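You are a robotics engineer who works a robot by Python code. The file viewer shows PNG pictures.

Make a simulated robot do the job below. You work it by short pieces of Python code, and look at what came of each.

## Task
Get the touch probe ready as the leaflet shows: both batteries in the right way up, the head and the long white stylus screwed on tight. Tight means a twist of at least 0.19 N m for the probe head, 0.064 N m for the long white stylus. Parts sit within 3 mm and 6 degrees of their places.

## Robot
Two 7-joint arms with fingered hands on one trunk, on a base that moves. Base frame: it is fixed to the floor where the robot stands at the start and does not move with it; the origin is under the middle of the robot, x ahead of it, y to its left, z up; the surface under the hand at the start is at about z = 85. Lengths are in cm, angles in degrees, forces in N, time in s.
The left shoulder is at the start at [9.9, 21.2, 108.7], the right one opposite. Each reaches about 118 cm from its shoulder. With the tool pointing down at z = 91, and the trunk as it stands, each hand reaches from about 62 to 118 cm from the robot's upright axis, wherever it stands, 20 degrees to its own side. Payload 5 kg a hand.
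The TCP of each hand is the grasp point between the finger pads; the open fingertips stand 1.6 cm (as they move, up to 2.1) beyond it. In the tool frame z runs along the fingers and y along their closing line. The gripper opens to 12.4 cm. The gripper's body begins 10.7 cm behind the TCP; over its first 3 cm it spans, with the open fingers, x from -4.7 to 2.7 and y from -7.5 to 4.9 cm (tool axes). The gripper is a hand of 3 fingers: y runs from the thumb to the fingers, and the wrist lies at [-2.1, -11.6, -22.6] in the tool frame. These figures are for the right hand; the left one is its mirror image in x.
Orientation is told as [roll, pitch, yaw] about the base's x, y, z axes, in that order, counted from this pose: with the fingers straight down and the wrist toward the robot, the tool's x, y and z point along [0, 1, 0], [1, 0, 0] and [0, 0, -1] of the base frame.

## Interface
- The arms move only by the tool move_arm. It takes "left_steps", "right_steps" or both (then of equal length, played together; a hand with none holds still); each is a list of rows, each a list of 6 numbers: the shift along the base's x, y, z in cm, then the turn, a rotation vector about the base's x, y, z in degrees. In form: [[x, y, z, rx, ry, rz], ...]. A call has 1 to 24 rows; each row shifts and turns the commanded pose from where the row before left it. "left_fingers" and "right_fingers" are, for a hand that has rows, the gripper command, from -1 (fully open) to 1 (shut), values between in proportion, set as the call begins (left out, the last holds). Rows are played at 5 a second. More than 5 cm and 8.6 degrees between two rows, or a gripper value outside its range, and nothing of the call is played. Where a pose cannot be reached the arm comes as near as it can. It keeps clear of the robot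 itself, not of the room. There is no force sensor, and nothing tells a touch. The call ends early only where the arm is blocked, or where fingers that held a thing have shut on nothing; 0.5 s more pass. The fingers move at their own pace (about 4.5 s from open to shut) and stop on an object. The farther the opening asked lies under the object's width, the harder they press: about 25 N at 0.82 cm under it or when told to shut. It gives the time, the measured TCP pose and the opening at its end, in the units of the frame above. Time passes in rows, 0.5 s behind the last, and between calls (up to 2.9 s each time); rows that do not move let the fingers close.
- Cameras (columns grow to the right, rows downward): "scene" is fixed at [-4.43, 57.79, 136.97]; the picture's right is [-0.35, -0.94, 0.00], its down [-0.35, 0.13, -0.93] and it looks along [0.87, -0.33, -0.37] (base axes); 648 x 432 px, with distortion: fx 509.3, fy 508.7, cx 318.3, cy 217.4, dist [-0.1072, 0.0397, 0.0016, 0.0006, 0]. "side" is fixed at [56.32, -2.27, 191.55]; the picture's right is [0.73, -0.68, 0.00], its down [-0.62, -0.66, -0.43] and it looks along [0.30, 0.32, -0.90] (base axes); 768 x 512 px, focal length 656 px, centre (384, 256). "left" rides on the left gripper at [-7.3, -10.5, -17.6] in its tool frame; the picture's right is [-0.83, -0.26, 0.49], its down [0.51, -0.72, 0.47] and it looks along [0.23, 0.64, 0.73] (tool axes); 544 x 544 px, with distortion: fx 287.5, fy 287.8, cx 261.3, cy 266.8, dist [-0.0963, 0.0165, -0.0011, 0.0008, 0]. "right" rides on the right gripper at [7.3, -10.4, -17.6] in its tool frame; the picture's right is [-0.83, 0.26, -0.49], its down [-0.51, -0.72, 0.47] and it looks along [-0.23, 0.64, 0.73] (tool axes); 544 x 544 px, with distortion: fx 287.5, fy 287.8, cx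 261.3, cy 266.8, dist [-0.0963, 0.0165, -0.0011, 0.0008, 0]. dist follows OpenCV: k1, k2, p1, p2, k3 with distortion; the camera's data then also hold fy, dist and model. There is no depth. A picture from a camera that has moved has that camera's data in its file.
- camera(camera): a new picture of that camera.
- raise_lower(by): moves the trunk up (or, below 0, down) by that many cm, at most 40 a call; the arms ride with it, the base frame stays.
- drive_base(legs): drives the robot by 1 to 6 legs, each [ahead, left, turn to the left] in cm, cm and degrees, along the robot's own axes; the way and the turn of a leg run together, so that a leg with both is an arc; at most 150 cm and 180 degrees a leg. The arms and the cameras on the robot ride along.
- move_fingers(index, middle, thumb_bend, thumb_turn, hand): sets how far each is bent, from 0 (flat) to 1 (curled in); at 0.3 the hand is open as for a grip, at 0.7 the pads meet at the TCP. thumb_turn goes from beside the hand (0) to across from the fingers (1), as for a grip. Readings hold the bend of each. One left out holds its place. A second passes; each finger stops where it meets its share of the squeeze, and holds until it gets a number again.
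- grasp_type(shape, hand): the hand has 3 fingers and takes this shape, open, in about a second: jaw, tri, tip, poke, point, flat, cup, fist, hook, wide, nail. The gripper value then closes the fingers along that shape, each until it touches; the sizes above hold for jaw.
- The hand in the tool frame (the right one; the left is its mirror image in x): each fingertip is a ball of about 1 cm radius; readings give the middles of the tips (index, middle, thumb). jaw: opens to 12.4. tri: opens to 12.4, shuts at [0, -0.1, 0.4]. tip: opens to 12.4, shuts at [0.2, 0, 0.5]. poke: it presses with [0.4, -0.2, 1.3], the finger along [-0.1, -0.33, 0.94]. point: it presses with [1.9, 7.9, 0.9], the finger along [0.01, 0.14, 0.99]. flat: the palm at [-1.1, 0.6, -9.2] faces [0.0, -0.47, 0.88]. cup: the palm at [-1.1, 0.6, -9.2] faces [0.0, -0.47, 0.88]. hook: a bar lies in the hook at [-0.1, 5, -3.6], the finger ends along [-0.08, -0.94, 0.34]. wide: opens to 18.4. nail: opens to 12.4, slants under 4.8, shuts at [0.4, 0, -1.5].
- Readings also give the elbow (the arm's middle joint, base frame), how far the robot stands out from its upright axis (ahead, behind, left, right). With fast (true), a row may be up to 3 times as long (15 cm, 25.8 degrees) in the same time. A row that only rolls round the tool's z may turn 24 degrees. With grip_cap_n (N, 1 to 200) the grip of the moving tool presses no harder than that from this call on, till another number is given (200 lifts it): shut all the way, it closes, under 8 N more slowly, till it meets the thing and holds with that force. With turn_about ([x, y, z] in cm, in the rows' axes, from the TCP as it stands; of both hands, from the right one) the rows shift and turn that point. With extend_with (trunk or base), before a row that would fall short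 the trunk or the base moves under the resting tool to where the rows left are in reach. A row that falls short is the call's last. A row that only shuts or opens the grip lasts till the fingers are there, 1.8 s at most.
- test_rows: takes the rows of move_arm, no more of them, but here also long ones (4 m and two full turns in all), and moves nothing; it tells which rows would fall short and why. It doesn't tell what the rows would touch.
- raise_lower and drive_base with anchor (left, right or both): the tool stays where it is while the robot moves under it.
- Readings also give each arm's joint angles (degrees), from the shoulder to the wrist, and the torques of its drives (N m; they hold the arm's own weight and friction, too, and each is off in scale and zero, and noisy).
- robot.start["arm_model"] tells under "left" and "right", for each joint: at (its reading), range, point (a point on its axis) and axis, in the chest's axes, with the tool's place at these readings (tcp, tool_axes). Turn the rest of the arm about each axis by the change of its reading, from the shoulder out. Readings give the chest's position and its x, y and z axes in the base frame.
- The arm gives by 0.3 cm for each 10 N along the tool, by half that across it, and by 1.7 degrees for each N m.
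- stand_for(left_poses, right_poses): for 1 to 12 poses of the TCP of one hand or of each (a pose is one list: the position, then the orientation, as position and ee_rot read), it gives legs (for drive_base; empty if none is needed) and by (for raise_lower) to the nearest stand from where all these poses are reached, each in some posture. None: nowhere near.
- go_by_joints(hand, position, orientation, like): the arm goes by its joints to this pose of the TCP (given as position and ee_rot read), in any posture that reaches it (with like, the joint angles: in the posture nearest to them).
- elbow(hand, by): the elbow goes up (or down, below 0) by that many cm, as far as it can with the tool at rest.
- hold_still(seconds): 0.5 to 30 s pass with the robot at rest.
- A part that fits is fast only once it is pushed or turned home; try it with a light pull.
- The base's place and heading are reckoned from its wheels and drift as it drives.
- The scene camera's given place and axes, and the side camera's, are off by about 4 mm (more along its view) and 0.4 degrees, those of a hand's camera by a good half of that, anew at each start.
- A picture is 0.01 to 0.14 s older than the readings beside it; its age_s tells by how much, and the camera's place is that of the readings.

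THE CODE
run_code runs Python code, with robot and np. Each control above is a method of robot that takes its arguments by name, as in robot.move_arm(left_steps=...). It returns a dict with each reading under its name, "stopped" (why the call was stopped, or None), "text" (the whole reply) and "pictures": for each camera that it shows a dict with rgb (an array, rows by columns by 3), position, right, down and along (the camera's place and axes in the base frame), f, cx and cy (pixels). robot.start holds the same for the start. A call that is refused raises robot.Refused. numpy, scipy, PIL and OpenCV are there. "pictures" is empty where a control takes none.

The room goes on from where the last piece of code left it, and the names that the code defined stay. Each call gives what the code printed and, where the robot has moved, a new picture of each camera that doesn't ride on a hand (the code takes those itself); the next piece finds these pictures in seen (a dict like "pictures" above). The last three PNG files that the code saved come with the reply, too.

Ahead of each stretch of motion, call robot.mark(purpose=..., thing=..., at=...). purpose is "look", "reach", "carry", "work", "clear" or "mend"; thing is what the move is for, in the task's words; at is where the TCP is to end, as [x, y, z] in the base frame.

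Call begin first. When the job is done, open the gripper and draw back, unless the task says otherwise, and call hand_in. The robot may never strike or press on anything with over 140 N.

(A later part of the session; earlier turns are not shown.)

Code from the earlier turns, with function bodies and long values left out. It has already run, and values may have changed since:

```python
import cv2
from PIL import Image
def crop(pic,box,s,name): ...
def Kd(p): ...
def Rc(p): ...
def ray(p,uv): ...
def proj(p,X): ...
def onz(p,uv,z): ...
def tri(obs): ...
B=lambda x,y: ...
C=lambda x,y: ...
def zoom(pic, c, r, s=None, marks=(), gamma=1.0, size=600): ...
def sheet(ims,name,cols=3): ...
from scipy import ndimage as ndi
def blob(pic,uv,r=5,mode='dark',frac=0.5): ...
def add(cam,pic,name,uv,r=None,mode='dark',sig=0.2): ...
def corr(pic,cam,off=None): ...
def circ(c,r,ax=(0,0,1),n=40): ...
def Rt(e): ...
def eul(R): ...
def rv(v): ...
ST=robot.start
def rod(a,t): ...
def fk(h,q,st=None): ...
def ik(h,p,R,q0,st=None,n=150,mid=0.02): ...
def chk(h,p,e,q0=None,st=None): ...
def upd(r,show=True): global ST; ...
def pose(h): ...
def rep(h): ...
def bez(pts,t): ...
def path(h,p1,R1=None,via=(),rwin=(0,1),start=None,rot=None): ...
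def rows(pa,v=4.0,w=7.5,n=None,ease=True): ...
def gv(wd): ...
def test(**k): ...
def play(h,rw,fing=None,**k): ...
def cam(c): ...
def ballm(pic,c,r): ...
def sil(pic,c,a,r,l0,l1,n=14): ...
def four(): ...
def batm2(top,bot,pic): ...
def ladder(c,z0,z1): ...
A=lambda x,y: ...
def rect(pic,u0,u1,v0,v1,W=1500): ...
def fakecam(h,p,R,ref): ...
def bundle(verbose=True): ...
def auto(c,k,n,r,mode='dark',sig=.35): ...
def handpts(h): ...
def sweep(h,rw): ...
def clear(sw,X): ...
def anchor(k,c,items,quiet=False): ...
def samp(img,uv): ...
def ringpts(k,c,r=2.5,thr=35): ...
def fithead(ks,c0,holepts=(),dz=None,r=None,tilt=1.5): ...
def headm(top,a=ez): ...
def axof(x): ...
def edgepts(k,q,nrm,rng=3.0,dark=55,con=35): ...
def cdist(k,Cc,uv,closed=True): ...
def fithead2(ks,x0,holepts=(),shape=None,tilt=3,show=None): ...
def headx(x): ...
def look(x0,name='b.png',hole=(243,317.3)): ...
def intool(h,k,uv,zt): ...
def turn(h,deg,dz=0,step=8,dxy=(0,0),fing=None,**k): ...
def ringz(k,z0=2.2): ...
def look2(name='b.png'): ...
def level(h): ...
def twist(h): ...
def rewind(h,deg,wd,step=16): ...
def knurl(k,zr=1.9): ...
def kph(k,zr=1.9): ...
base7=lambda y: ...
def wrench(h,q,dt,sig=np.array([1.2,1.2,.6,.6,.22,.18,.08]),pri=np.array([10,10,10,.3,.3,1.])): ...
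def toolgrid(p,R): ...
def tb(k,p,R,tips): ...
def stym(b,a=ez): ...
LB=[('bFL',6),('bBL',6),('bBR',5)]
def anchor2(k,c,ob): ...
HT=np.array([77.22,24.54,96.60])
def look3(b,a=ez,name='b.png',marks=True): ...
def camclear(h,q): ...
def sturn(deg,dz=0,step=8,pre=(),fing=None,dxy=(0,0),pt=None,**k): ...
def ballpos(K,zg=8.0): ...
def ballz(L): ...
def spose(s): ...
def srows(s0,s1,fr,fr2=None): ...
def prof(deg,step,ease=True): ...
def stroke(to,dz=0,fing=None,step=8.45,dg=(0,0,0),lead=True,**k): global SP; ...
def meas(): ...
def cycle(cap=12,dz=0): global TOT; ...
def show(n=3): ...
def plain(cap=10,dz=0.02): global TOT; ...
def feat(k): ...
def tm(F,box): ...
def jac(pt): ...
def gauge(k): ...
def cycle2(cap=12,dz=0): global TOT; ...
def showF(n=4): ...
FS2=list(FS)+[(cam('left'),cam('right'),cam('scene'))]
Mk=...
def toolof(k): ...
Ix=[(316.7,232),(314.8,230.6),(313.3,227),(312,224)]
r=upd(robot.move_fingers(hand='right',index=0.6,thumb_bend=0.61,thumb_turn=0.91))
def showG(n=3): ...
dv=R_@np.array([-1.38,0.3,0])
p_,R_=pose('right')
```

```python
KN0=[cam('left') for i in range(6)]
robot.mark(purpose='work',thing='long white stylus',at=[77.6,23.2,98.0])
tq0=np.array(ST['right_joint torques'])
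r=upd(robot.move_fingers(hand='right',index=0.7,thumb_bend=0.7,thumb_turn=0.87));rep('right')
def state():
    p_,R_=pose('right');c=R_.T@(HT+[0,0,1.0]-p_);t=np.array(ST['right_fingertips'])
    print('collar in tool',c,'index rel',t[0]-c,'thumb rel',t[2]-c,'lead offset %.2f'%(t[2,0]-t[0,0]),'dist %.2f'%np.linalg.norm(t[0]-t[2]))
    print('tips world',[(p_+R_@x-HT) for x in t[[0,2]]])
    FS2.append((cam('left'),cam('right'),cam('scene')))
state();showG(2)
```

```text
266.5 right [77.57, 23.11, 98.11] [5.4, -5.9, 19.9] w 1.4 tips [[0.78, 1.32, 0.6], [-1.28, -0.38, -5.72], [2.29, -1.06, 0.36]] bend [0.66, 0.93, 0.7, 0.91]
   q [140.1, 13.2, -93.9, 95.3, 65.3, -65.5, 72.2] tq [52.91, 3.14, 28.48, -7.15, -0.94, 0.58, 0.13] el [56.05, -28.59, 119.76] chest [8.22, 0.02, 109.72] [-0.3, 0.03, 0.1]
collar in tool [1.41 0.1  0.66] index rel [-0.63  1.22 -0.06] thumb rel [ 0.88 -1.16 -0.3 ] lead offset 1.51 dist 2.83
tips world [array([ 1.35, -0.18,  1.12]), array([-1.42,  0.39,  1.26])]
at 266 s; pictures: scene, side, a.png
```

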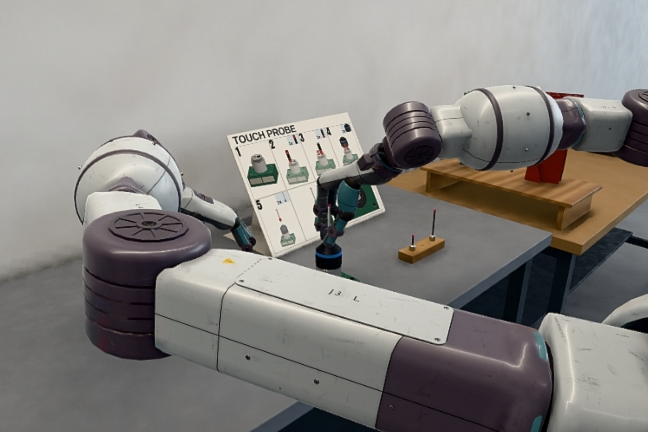

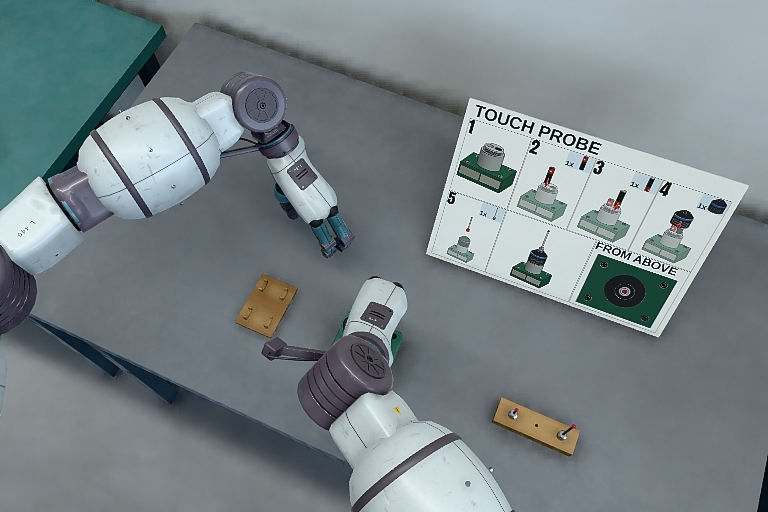

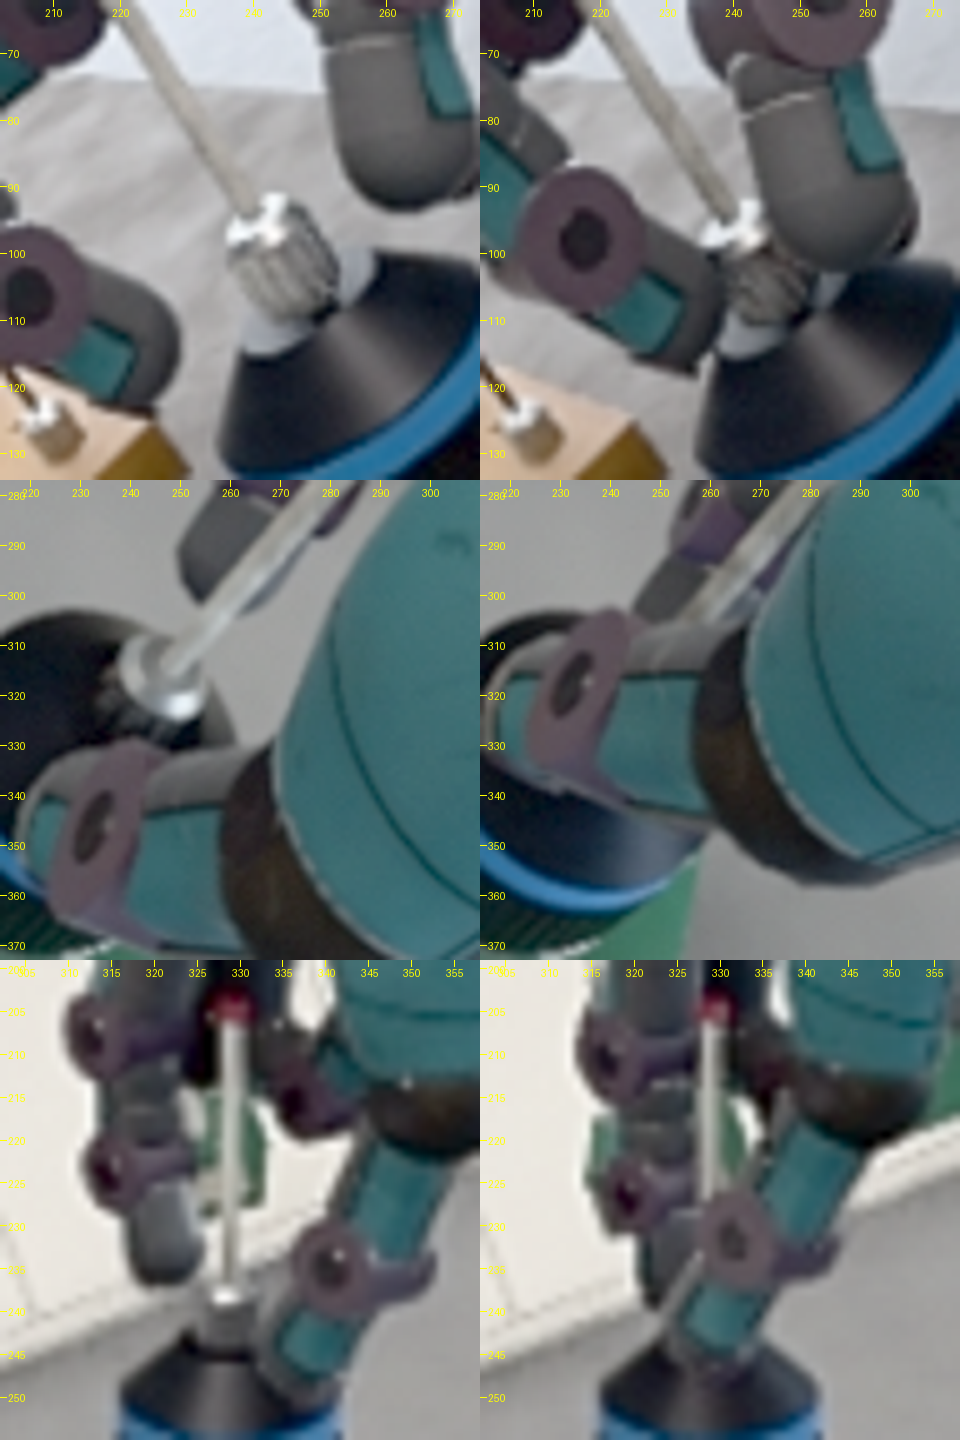

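```python
def fm(f,iL,iS,tR,tS):
    Lk=anchor(f[0],'left',LB,True)
    X,e=tri([(f[1],tR),(f[2],tS)]);X2,e2=tri([(Lk,iL),(f[2],iS)])
    pt,Rr=toolof(f[1]);print('thumb marker',Rr.T@(X-pt),e,'index marker',Rr.T@(X2-pt),e2)
fm(FS2[-3],(212.4,105),(309.3,226),(232.8,346),(335.9,237.5))
fm(FS2[-2],(206.5,106.5),(315,223),(232.8,346),(340.5,234.5))
fm(FS2[-1],(217.5,98),(318.8,226.6),(232.3,317.7),(331.5,231.5))
tqs=[]
for i in range(6):
    r=robot.camera(camera='left');tqs.append(r.get('right_joint torques'))
print(tqs, r.keys())
print(wrench('right',ST['right_joint angles'],np.array(ST['right_joint torques'])-tq0))
def avg(Ks):
    k=dict(Ks[0]);k['rgb']=np.mean([x['rgb'].astype(float) for x in Ks],0);return k
KN1=[cam('left') for i in range(6)]
sheet([zoom(avg(K_),(243,102),18,gamma=.7,size=720) for K_ in (KN0,KN1)],'b.png',2)
```

```text
thumb marker [ 2.3  -3.6  -1.88] [0.02, 0.02] index marker [ 2.3   3.69 -1.14] [0.07, 0.07]
thumb marker [ 2.38 -3.64 -2.05] [0.02, 0.02] index marker [ 2.21  3.61 -1.17] [0.1, 0.1]
thumb marker [ 3.06 -2.03 -2.13] [0.01, 0.01] index marker [ 2.02  2.46 -1.02] [0.01, 0.01]
[None, None, None, None, None, None] dict_keys(['stopped', 'text', 'taken', 'pictures'])
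(array([ 2.23, -0.16, -1.08,  0.08, -0.1 , -0.12]), array([1.16, 1.39, 1.03, 0.26, 0.24, 0.19]))
at 266 s; pictures: b.png
```

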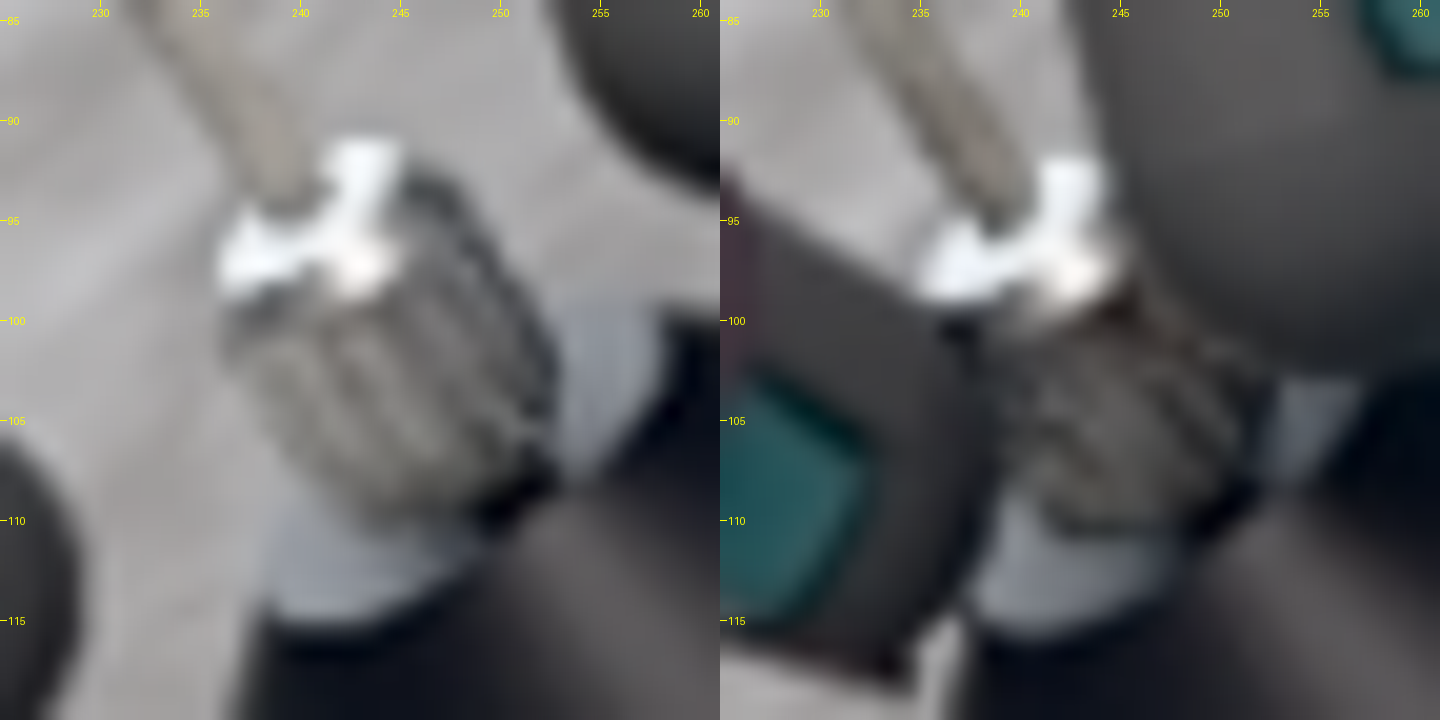

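```python
def reg(a,b,box,ch=None):
    x0,y0,x1,y1=box;m=3;s=10
    def g(k,x0,y0,x1,y1):
        im=k['rgb'][y0-2:y1+2,x0-2:x1+2].astype(np.float32);im=cv2.resize(im,None,fx=s,fy=s,interpolation=cv2.INTER_CUBIC)[2*s:-2*s,2*s:-2*s]
        return ch(im) if ch else im
    r=cv2.matchTemplate(g(b,x0-m,y0-m,x1+m,y1+m),g(a,x0,y0,x1,y1),cv2.TM_CCOEFF_NORMED);j,i=np.unravel_index(r.argmax(),r.shape);return (i/s-m,j/s-m,round(float(r.max()),3))
A0,A1=avg(KN0),avg(KN1)
red=lambda im:np.clip(im[...,0]-1.5*im[...,1],0,None)
for n,bx,ch in (('ring',(245,112,280,140),None),('rack',(195,108,222,132),None),('ball',(194,26,208,39),red),('stem',(226,76,236,86),None),('top',(235,92,244,99),None)):
    print(n,np.round(reg(A0,A1,bx,ch),2))
sheet([zoom(k,(225,75),60,gamma=.7,size=720) for k in (A0,A1)],'b.png',2)
```

```text
ring [-0.5  0.5  1. ]
rack [-0.2  -0.1   0.47]
ball [-0.5   0.9   0.99]
stem [-0.5   0.1   0.86]
top [-0.5   0.5   0.96]
at 266 s; pictures: b.png
```

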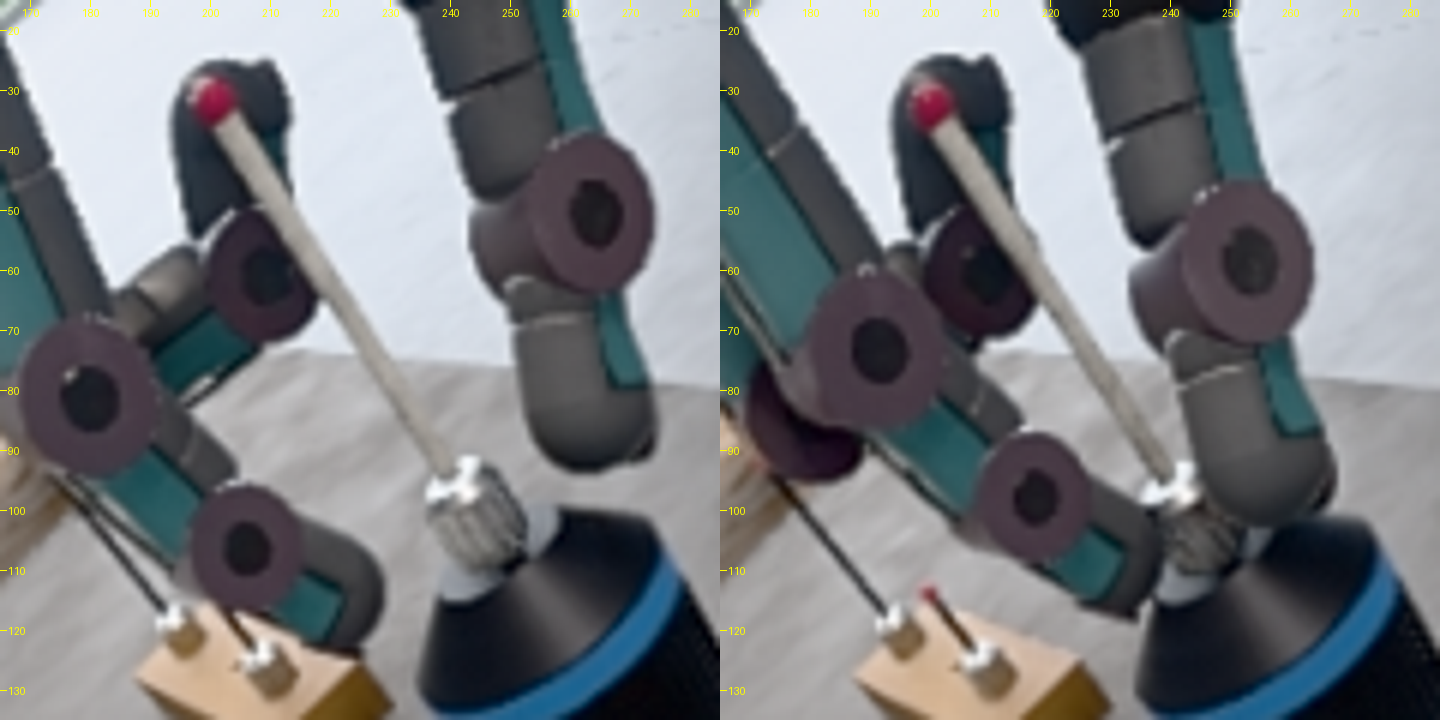

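```python
def cw(deg,dz=0,n=3,dx=0):
    p_,R_=pose('right');ta=(HT+[0,0,1.0]-p_);d_=R_[:,0]*dx;d_[2]=dz
    r=play('right',[[*(d_/n).round(4).tolist(),0,0,-deg/n]]*n,turn_about=ta.round(2).tolist());state();return r
cw(25,dz=-0.08);showG(3)
```

```text
268.1 right [77.22, 23.13, 97.79] [5.4, -6.0, -4.9] w 1.37 tips [[0.94, 1.21, 0.62], [-1.28, -0.38, -5.72], [2.52, -1.19, 0.27]] bend [0.67, 0.93, 0.71, 0.91]
   q [142.6, 7.1, -96.3, 94.1, 62.5, -82.2, 97.1] tq [49.79, 0.84, 26.95, -5.56, -0.15, -0.06, -0.01] el [56.22, -23.77, 121.87] chest [8.29, -0.02, 109.79] [-0.3, 0.03, 0.1]
collar in tool [ 1.38 -0.14  0.31] index rel [-0.44  1.35  0.31] thumb rel [ 1.14 -1.05 -0.04] lead offset 1.58 dist 2.89
tips world [array([ 1.34, -0.53,  0.79]), array([-0.96,  1.22,  1.03])]
at 268 s; pictures: scene, side, a.png
```

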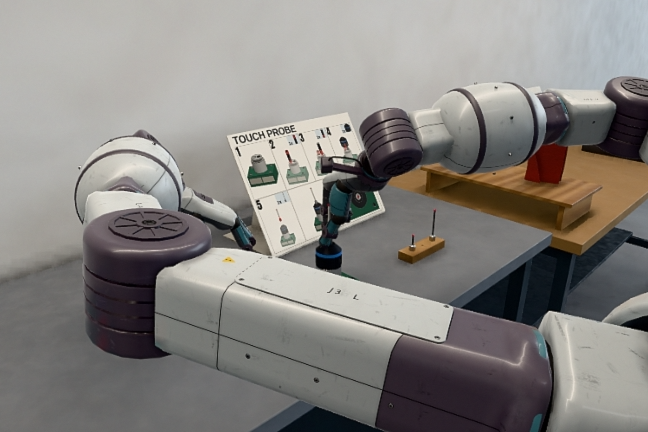

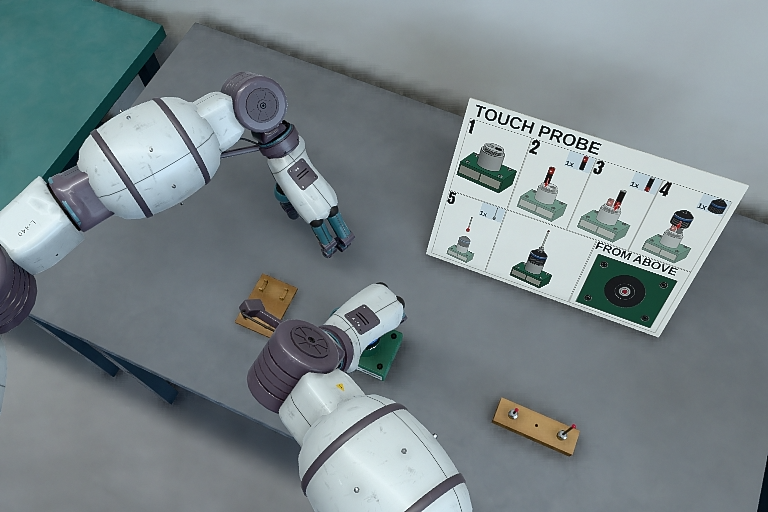

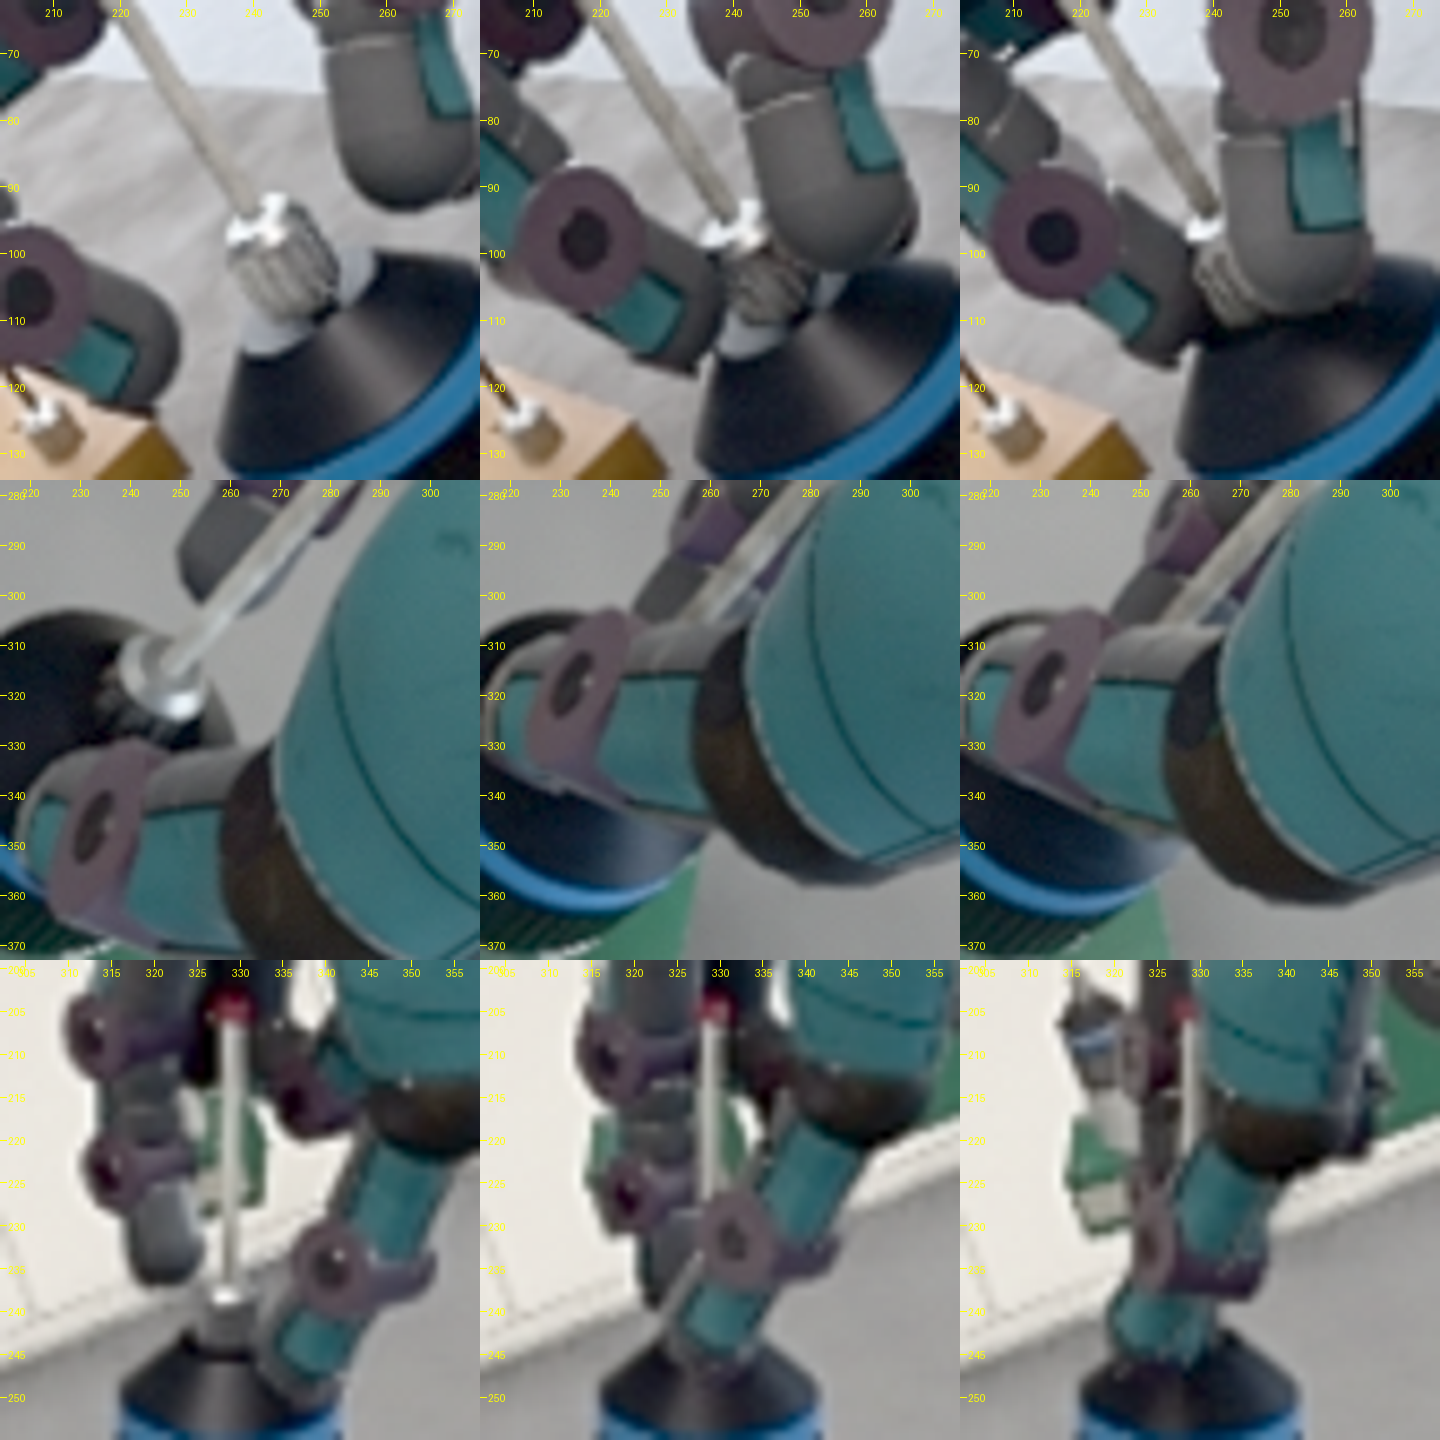

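```python
KN2=[cam('left') for i in range(8)]
Lref=anchor(KN0[0],'left',LB,True)
c0=proj(Lref,HT+[0,0,0.55])[0];print(c0,proj(Lref,HT)[0],proj(Lref,HT+[0,0,1.1])[0], Lref['position'])
a_c=np.degrees(np.arctan2(*(Lref['position']-HT)[1::-1]));print('cam azimuth',a_c,np.linalg.norm(Lref['position']-HT))
TH=np.arange(-90,91,1.)+a_c;HH=np.linspace(1.25,-.15,57)
GRID=np.array([[HT+[.7*np.cos(np.radians(t)),.7*np.sin(np.radians(t)),h_] for t in TH] for h_ in HH])
UV=proj(Lref,GRID.reshape(-1,3)).reshape(len(HH),len(TH),2)
def unwrap(Ks,off=(-1.0,-0.8),box=(252,116,280,140)):
    out=[]
    for k in Ks:
        dx,dy,q_=reg(A0,k,box);g=k['rgb'].astype(float).mean(2)
        out.append(ndi.map_coordinates(g,[UV[...,1]+dy+off[1]-.5,UV[...,0]+dx+off[0]-.5],order=3))
    return np.mean(out,0)
def ush(Us,name='b.png'):
    ims=[]
    for U in Us:
        l=np.log(U+10);hp=l-ndi.gaussian_filter1d(l,9,axis=1)
        ims+= [Image.fromarray(np.clip(U*1.4,0,255).astype(np.uint8)).resize((905,228)).convert('RGB'),Image.fromarray(np.clip(128+hp*900,0,255).astype(np.uint8)).resize((905,228)).convert('RGB')]
    sheet(ims,name,2)
US=[unwrap(K_) for K_ in ([FS2[3][0]],[FS2[4][0]],KN0,KN1,KN2)];ush(US)
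sheet([zoom(avg(K_),(243,102),18,gamma=.7,size=600) for K_ in (KN0,KN1,KN2)],'a.png',3)
print([np.abs(KN2[0]['rgb'].astype(float)-k['rgb'])[90:115,230:255].mean() for k in KN2])
```

```text
[244.86 102.51] [247.72 107.05] [241.93  97.86] [ 75.53  54.88 109.2 ]
cam azimuth 93.18805132584072 32.89443633865884
[np.float64(0.0), np.float64(5.898666666666666), np.float64(7.0032), np.float64(1.8901333333333334), np.float64(4.7568), np.float64(5.3744), np.float64(5.925866666666667), np.float64(3.7445333333333335)]
at 268 s; pictures: b.png, a.png
```

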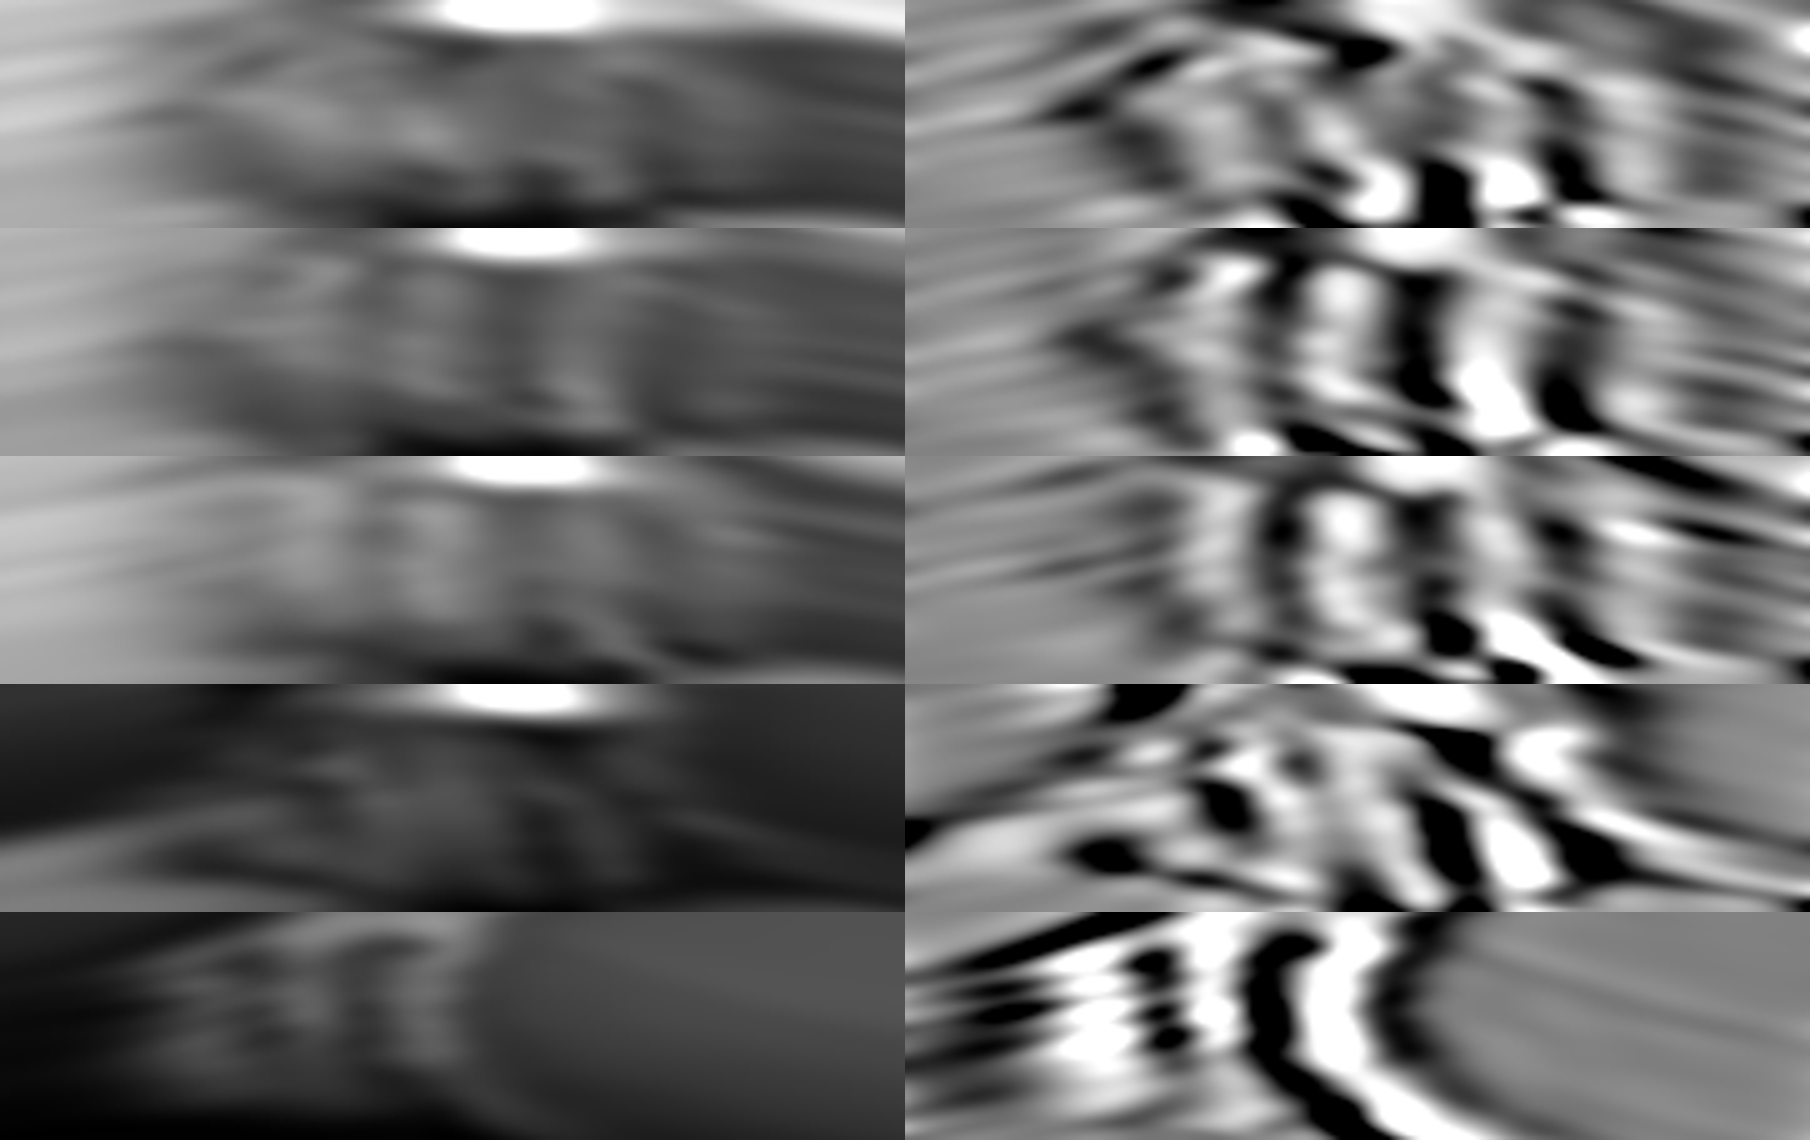

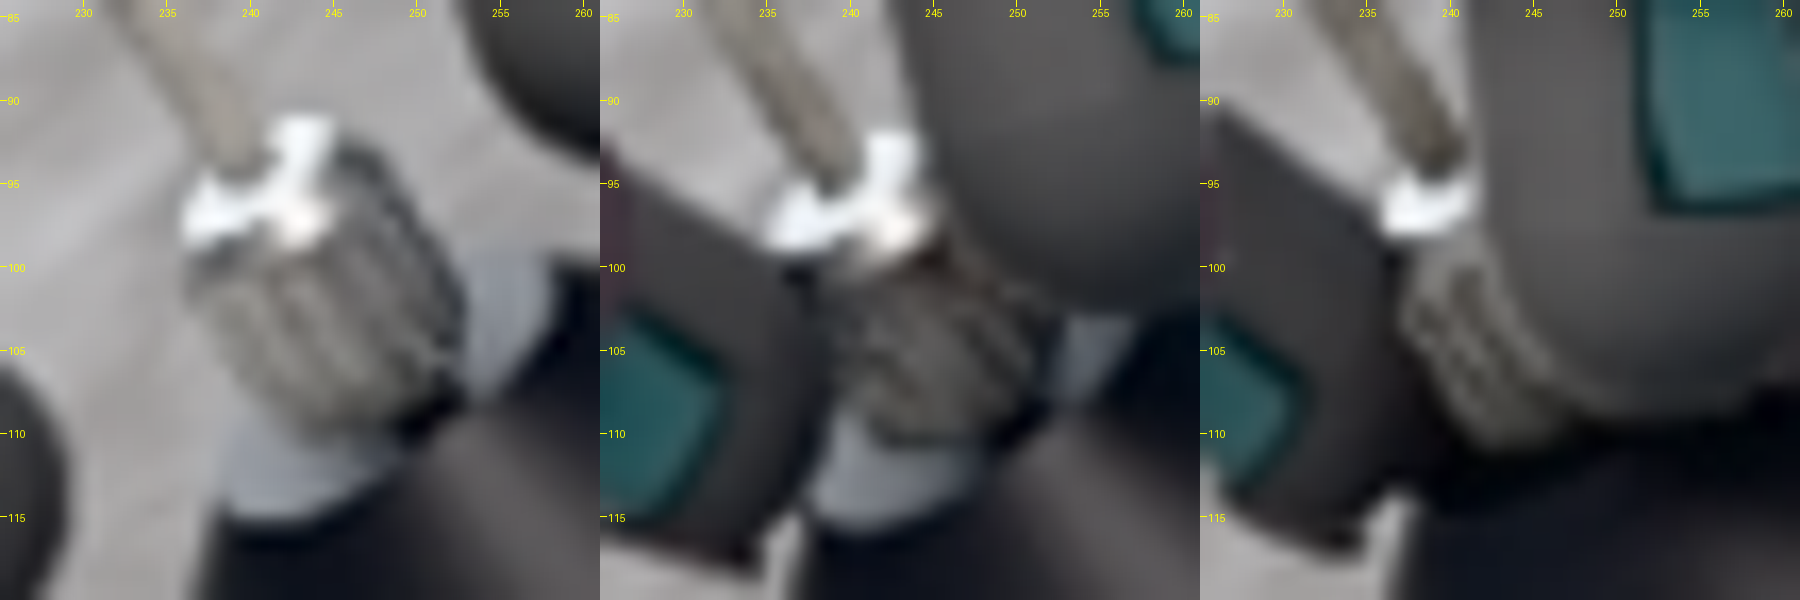

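```python
cw(13,n=2);showG(3)
KN3=[cam('left') for i in range(10)]
US.append(unwrap(KN3));ush(US[2:])
sheet([zoom(avg(K_),(243,102),18,gamma=.7,size=600) for K_ in (KN0,KN2,KN3)],'c.png',3)
```

```text
269.1 right [76.88, 23.06, 98.0] [5.0, -5.9, -18.0] w 1.93 tips [[0.94, 1.21, 0.62], [-1.28, -0.38, -5.72], [2.39, -1.95, 0.5]] bend [0.67, 0.93, 0.7, 0.89]
   q [142.8, 3.1, -96.3, 90.9, 63.9, -91.6, 107.1] tq [50.38, 1.25, 28.17, -5.18, 0.03, -0.13, -0.1] el [56.05, -20.14, 121.91] chest [8.32, -0.06, 109.78] [-0.3, 0.02, 0.1]
collar in tool [ 1.47 -0.17  0.51] index rel [-0.53  1.38  0.11] thumb rel [ 0.92 -1.78 -0.01] lead offset 1.45 dist 3.48
tips world [array([ 1.16, -0.93,  0.99]), array([-1.41,  1.42,  0.91])]
at 269 s; pictures: scene, side, a.png, b.png, c.png
```

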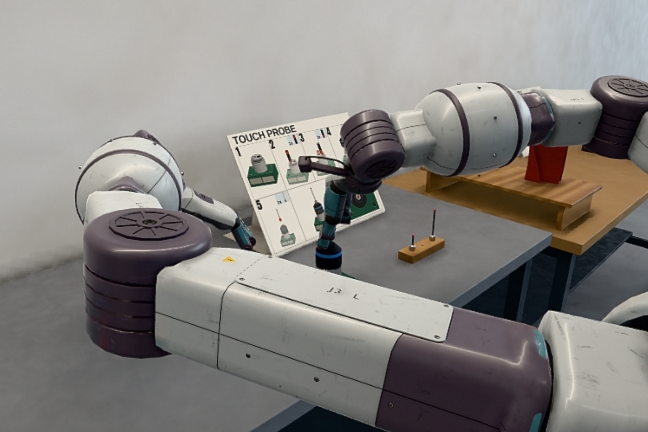

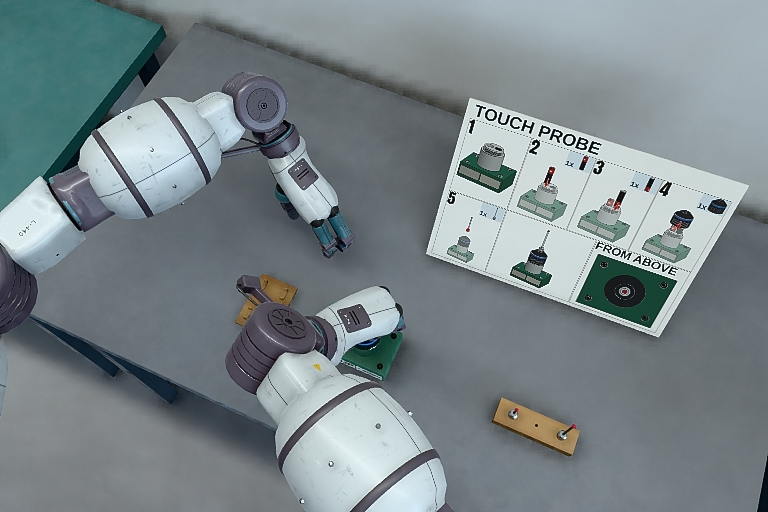

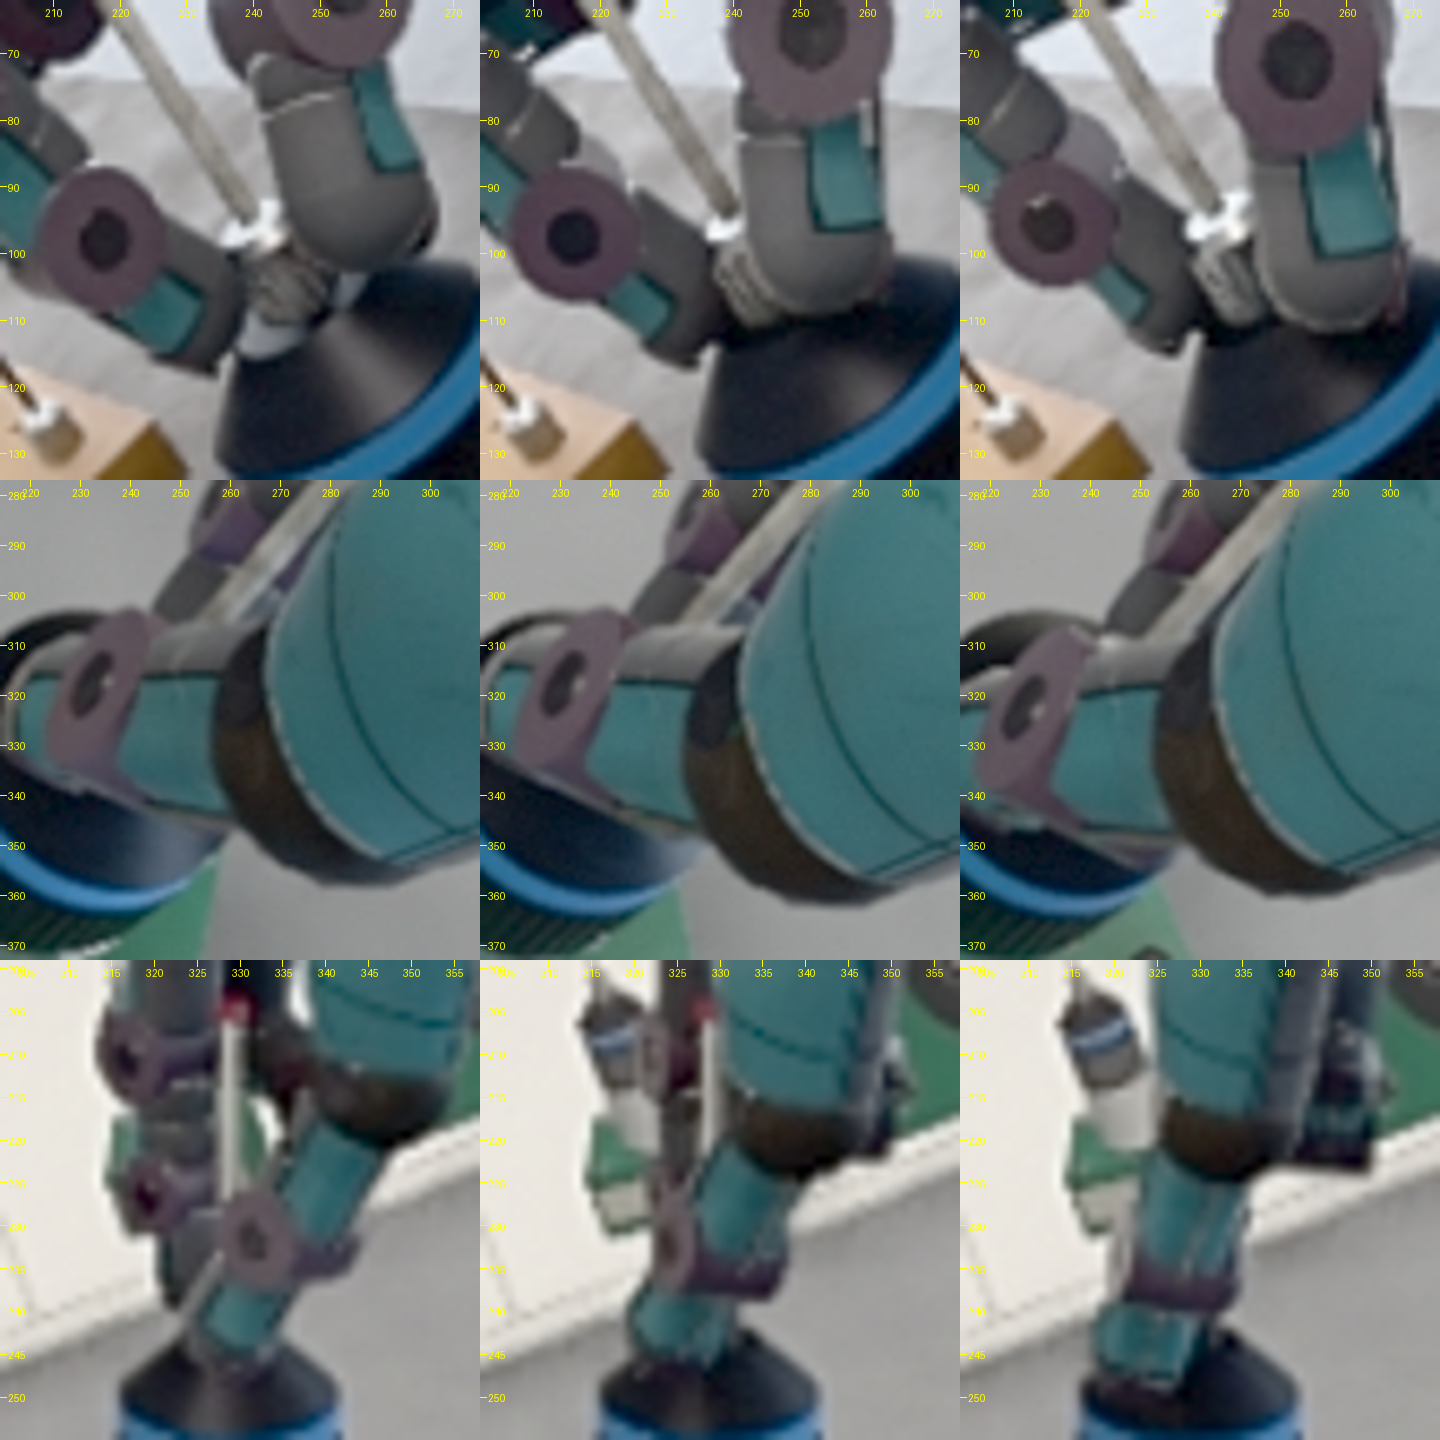

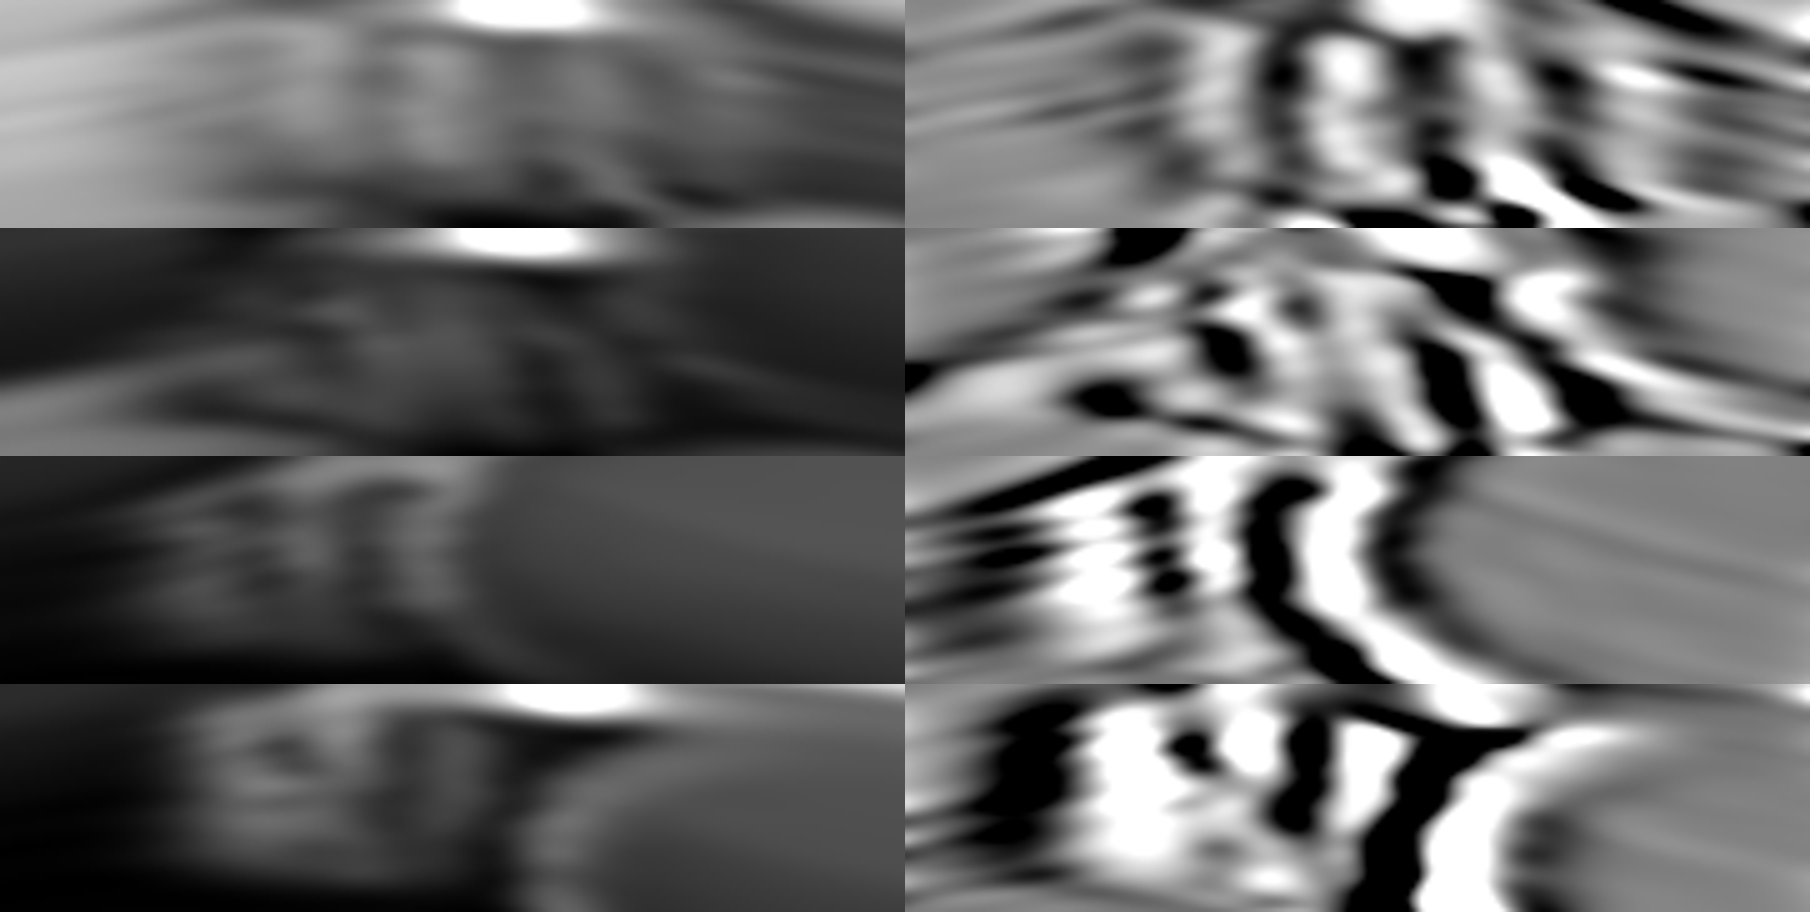

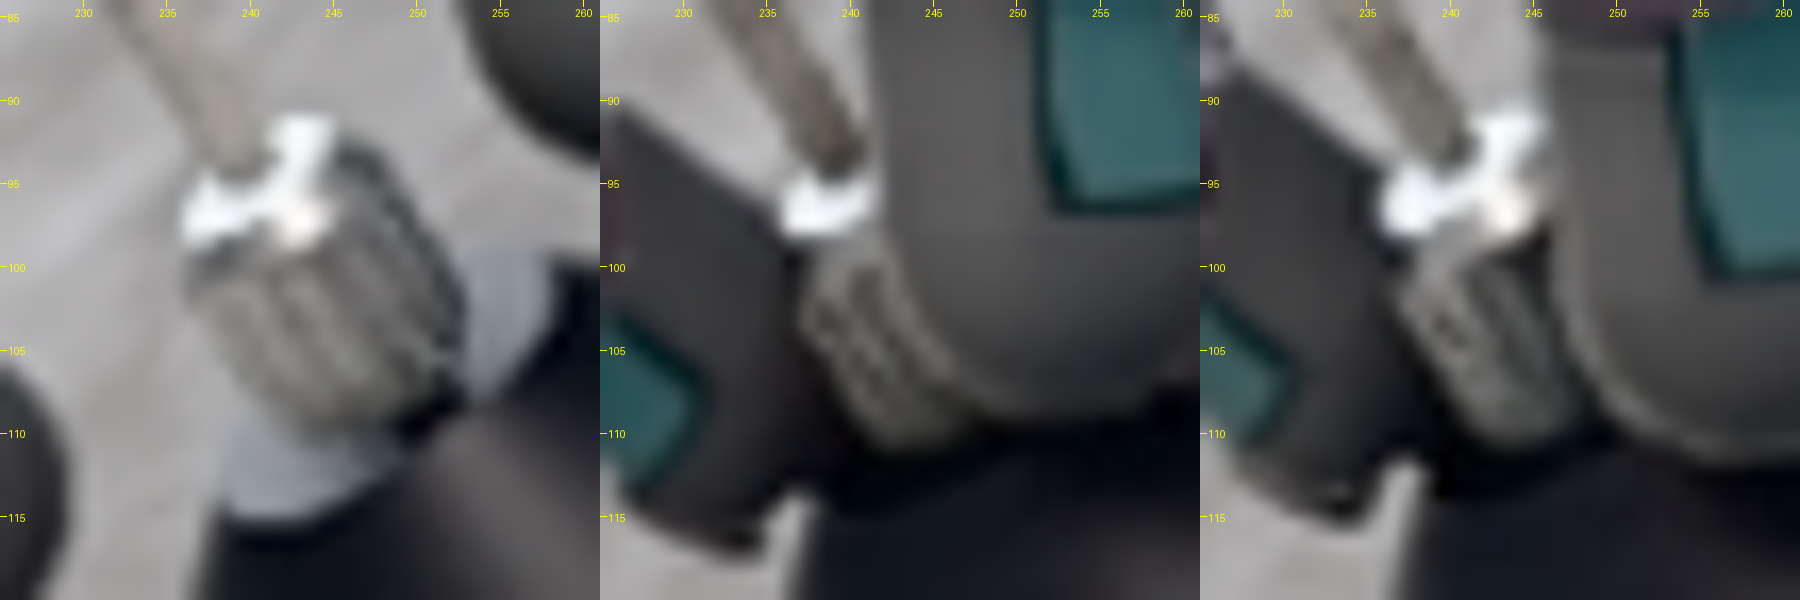

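```python
BX=(236,126,285,150)
US=[unwrap(K_,box=BX) for K_ in (KN0,KN1,KN2,KN3)];ush(US)
print([np.round(np.mean([reg(A0,k,BX) for k in K_],0),2) for K_ in (KN0,KN1,KN2,KN3)])
print([np.round(np.mean([reg(A0,k,(194,26,208,39),red) for k in K_],0),2) for K_ in (KN0,KN1,KN2,KN3)])
sheet([zoom(avg(K_),(232,70),70,gamma=.6,size=640) for K_ in (KN1,KN2,KN3)]+[zoom(f[1],(262,325),70,gamma=.6,size=640) for f in FS2[-3:]],'a.png',3)
print(r['text'] if 'text' in r else '')
print(ST['text'])
```

```text
[array([0., 0., 1.]), array([-0.32,  0.3 ,  1.  ]), array([-0.2, -0.1,  1. ]), array([ 0.3 , -0.5 ,  0.99])]
[array([0., 0., 1.]), array([-0.5 ,  0.9 ,  0.99]), array([-0.36,  0.2 ,  0.93]), array([ 0.1 , -0.5 ,  0.94])]
taken
time_s: 269.1
left_position: [83.65, 44.89, 91.5]
left_ee_rot: [0.1, 0.3, -85.9]
left_width: 7.38
left_shape: tri
left_bend: [0.46, 0.46, 0.47, 0.99]
left_fingertips: [[-1.24, 4.65, 0.5], [1.11, 4.8, 0.39], [-0.02, -4.8, 0.28]]
left_joint angles: [-42.3, 126.2, 76.3, 60.7, 134.4, -83.4, -82.2]
left_joint torques: [41.64, 10.87, 14.28, -2.33, 1.05, 0.22, 0.28]
left_elbow: [40.45, 57.79, 114.16]
right_position: [76.88, 23.06, 98.0]
right_ee_rot: [5.0, -5.9, -18.0]
right_width: 1.93
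right_shape: fingers
right_bend: [0.67, 0.93, 0.7, 0.89]
right_fingertips: [[0.94, 1.21, 0.62], [-1.28, -0.38, -5.72], [2.39, -1.95, 0.5]]
right_joint angles: [142.8, 3.1, -96.3, 90.9, 63.9, -91.6, 107.1]
right_joint torques: [50.38, 1.25, 28.17, -5.18, 0.03, -0.13, -0.1]
right_elbow: [56.05, -20.14, 121.91]
right joints allow a turn about the tool's z of: [90.0, -240.0]
trunk travel left (down, up): [-27.5, 28.8]
robot x, y, heading: [-0.3, 0.02, 0.1]
stands out: [89.4, 29.7, 69.3, 28.8]
chest position: [8.32, -0.06, 109.78]
chest axes: [[0.8071, 0.0, -0.5904], [0.0003, 1.0, 0.0004], [0.5904, -0.0005, 0.8071]]
at 269 s; pictures: b.png, a.png
```

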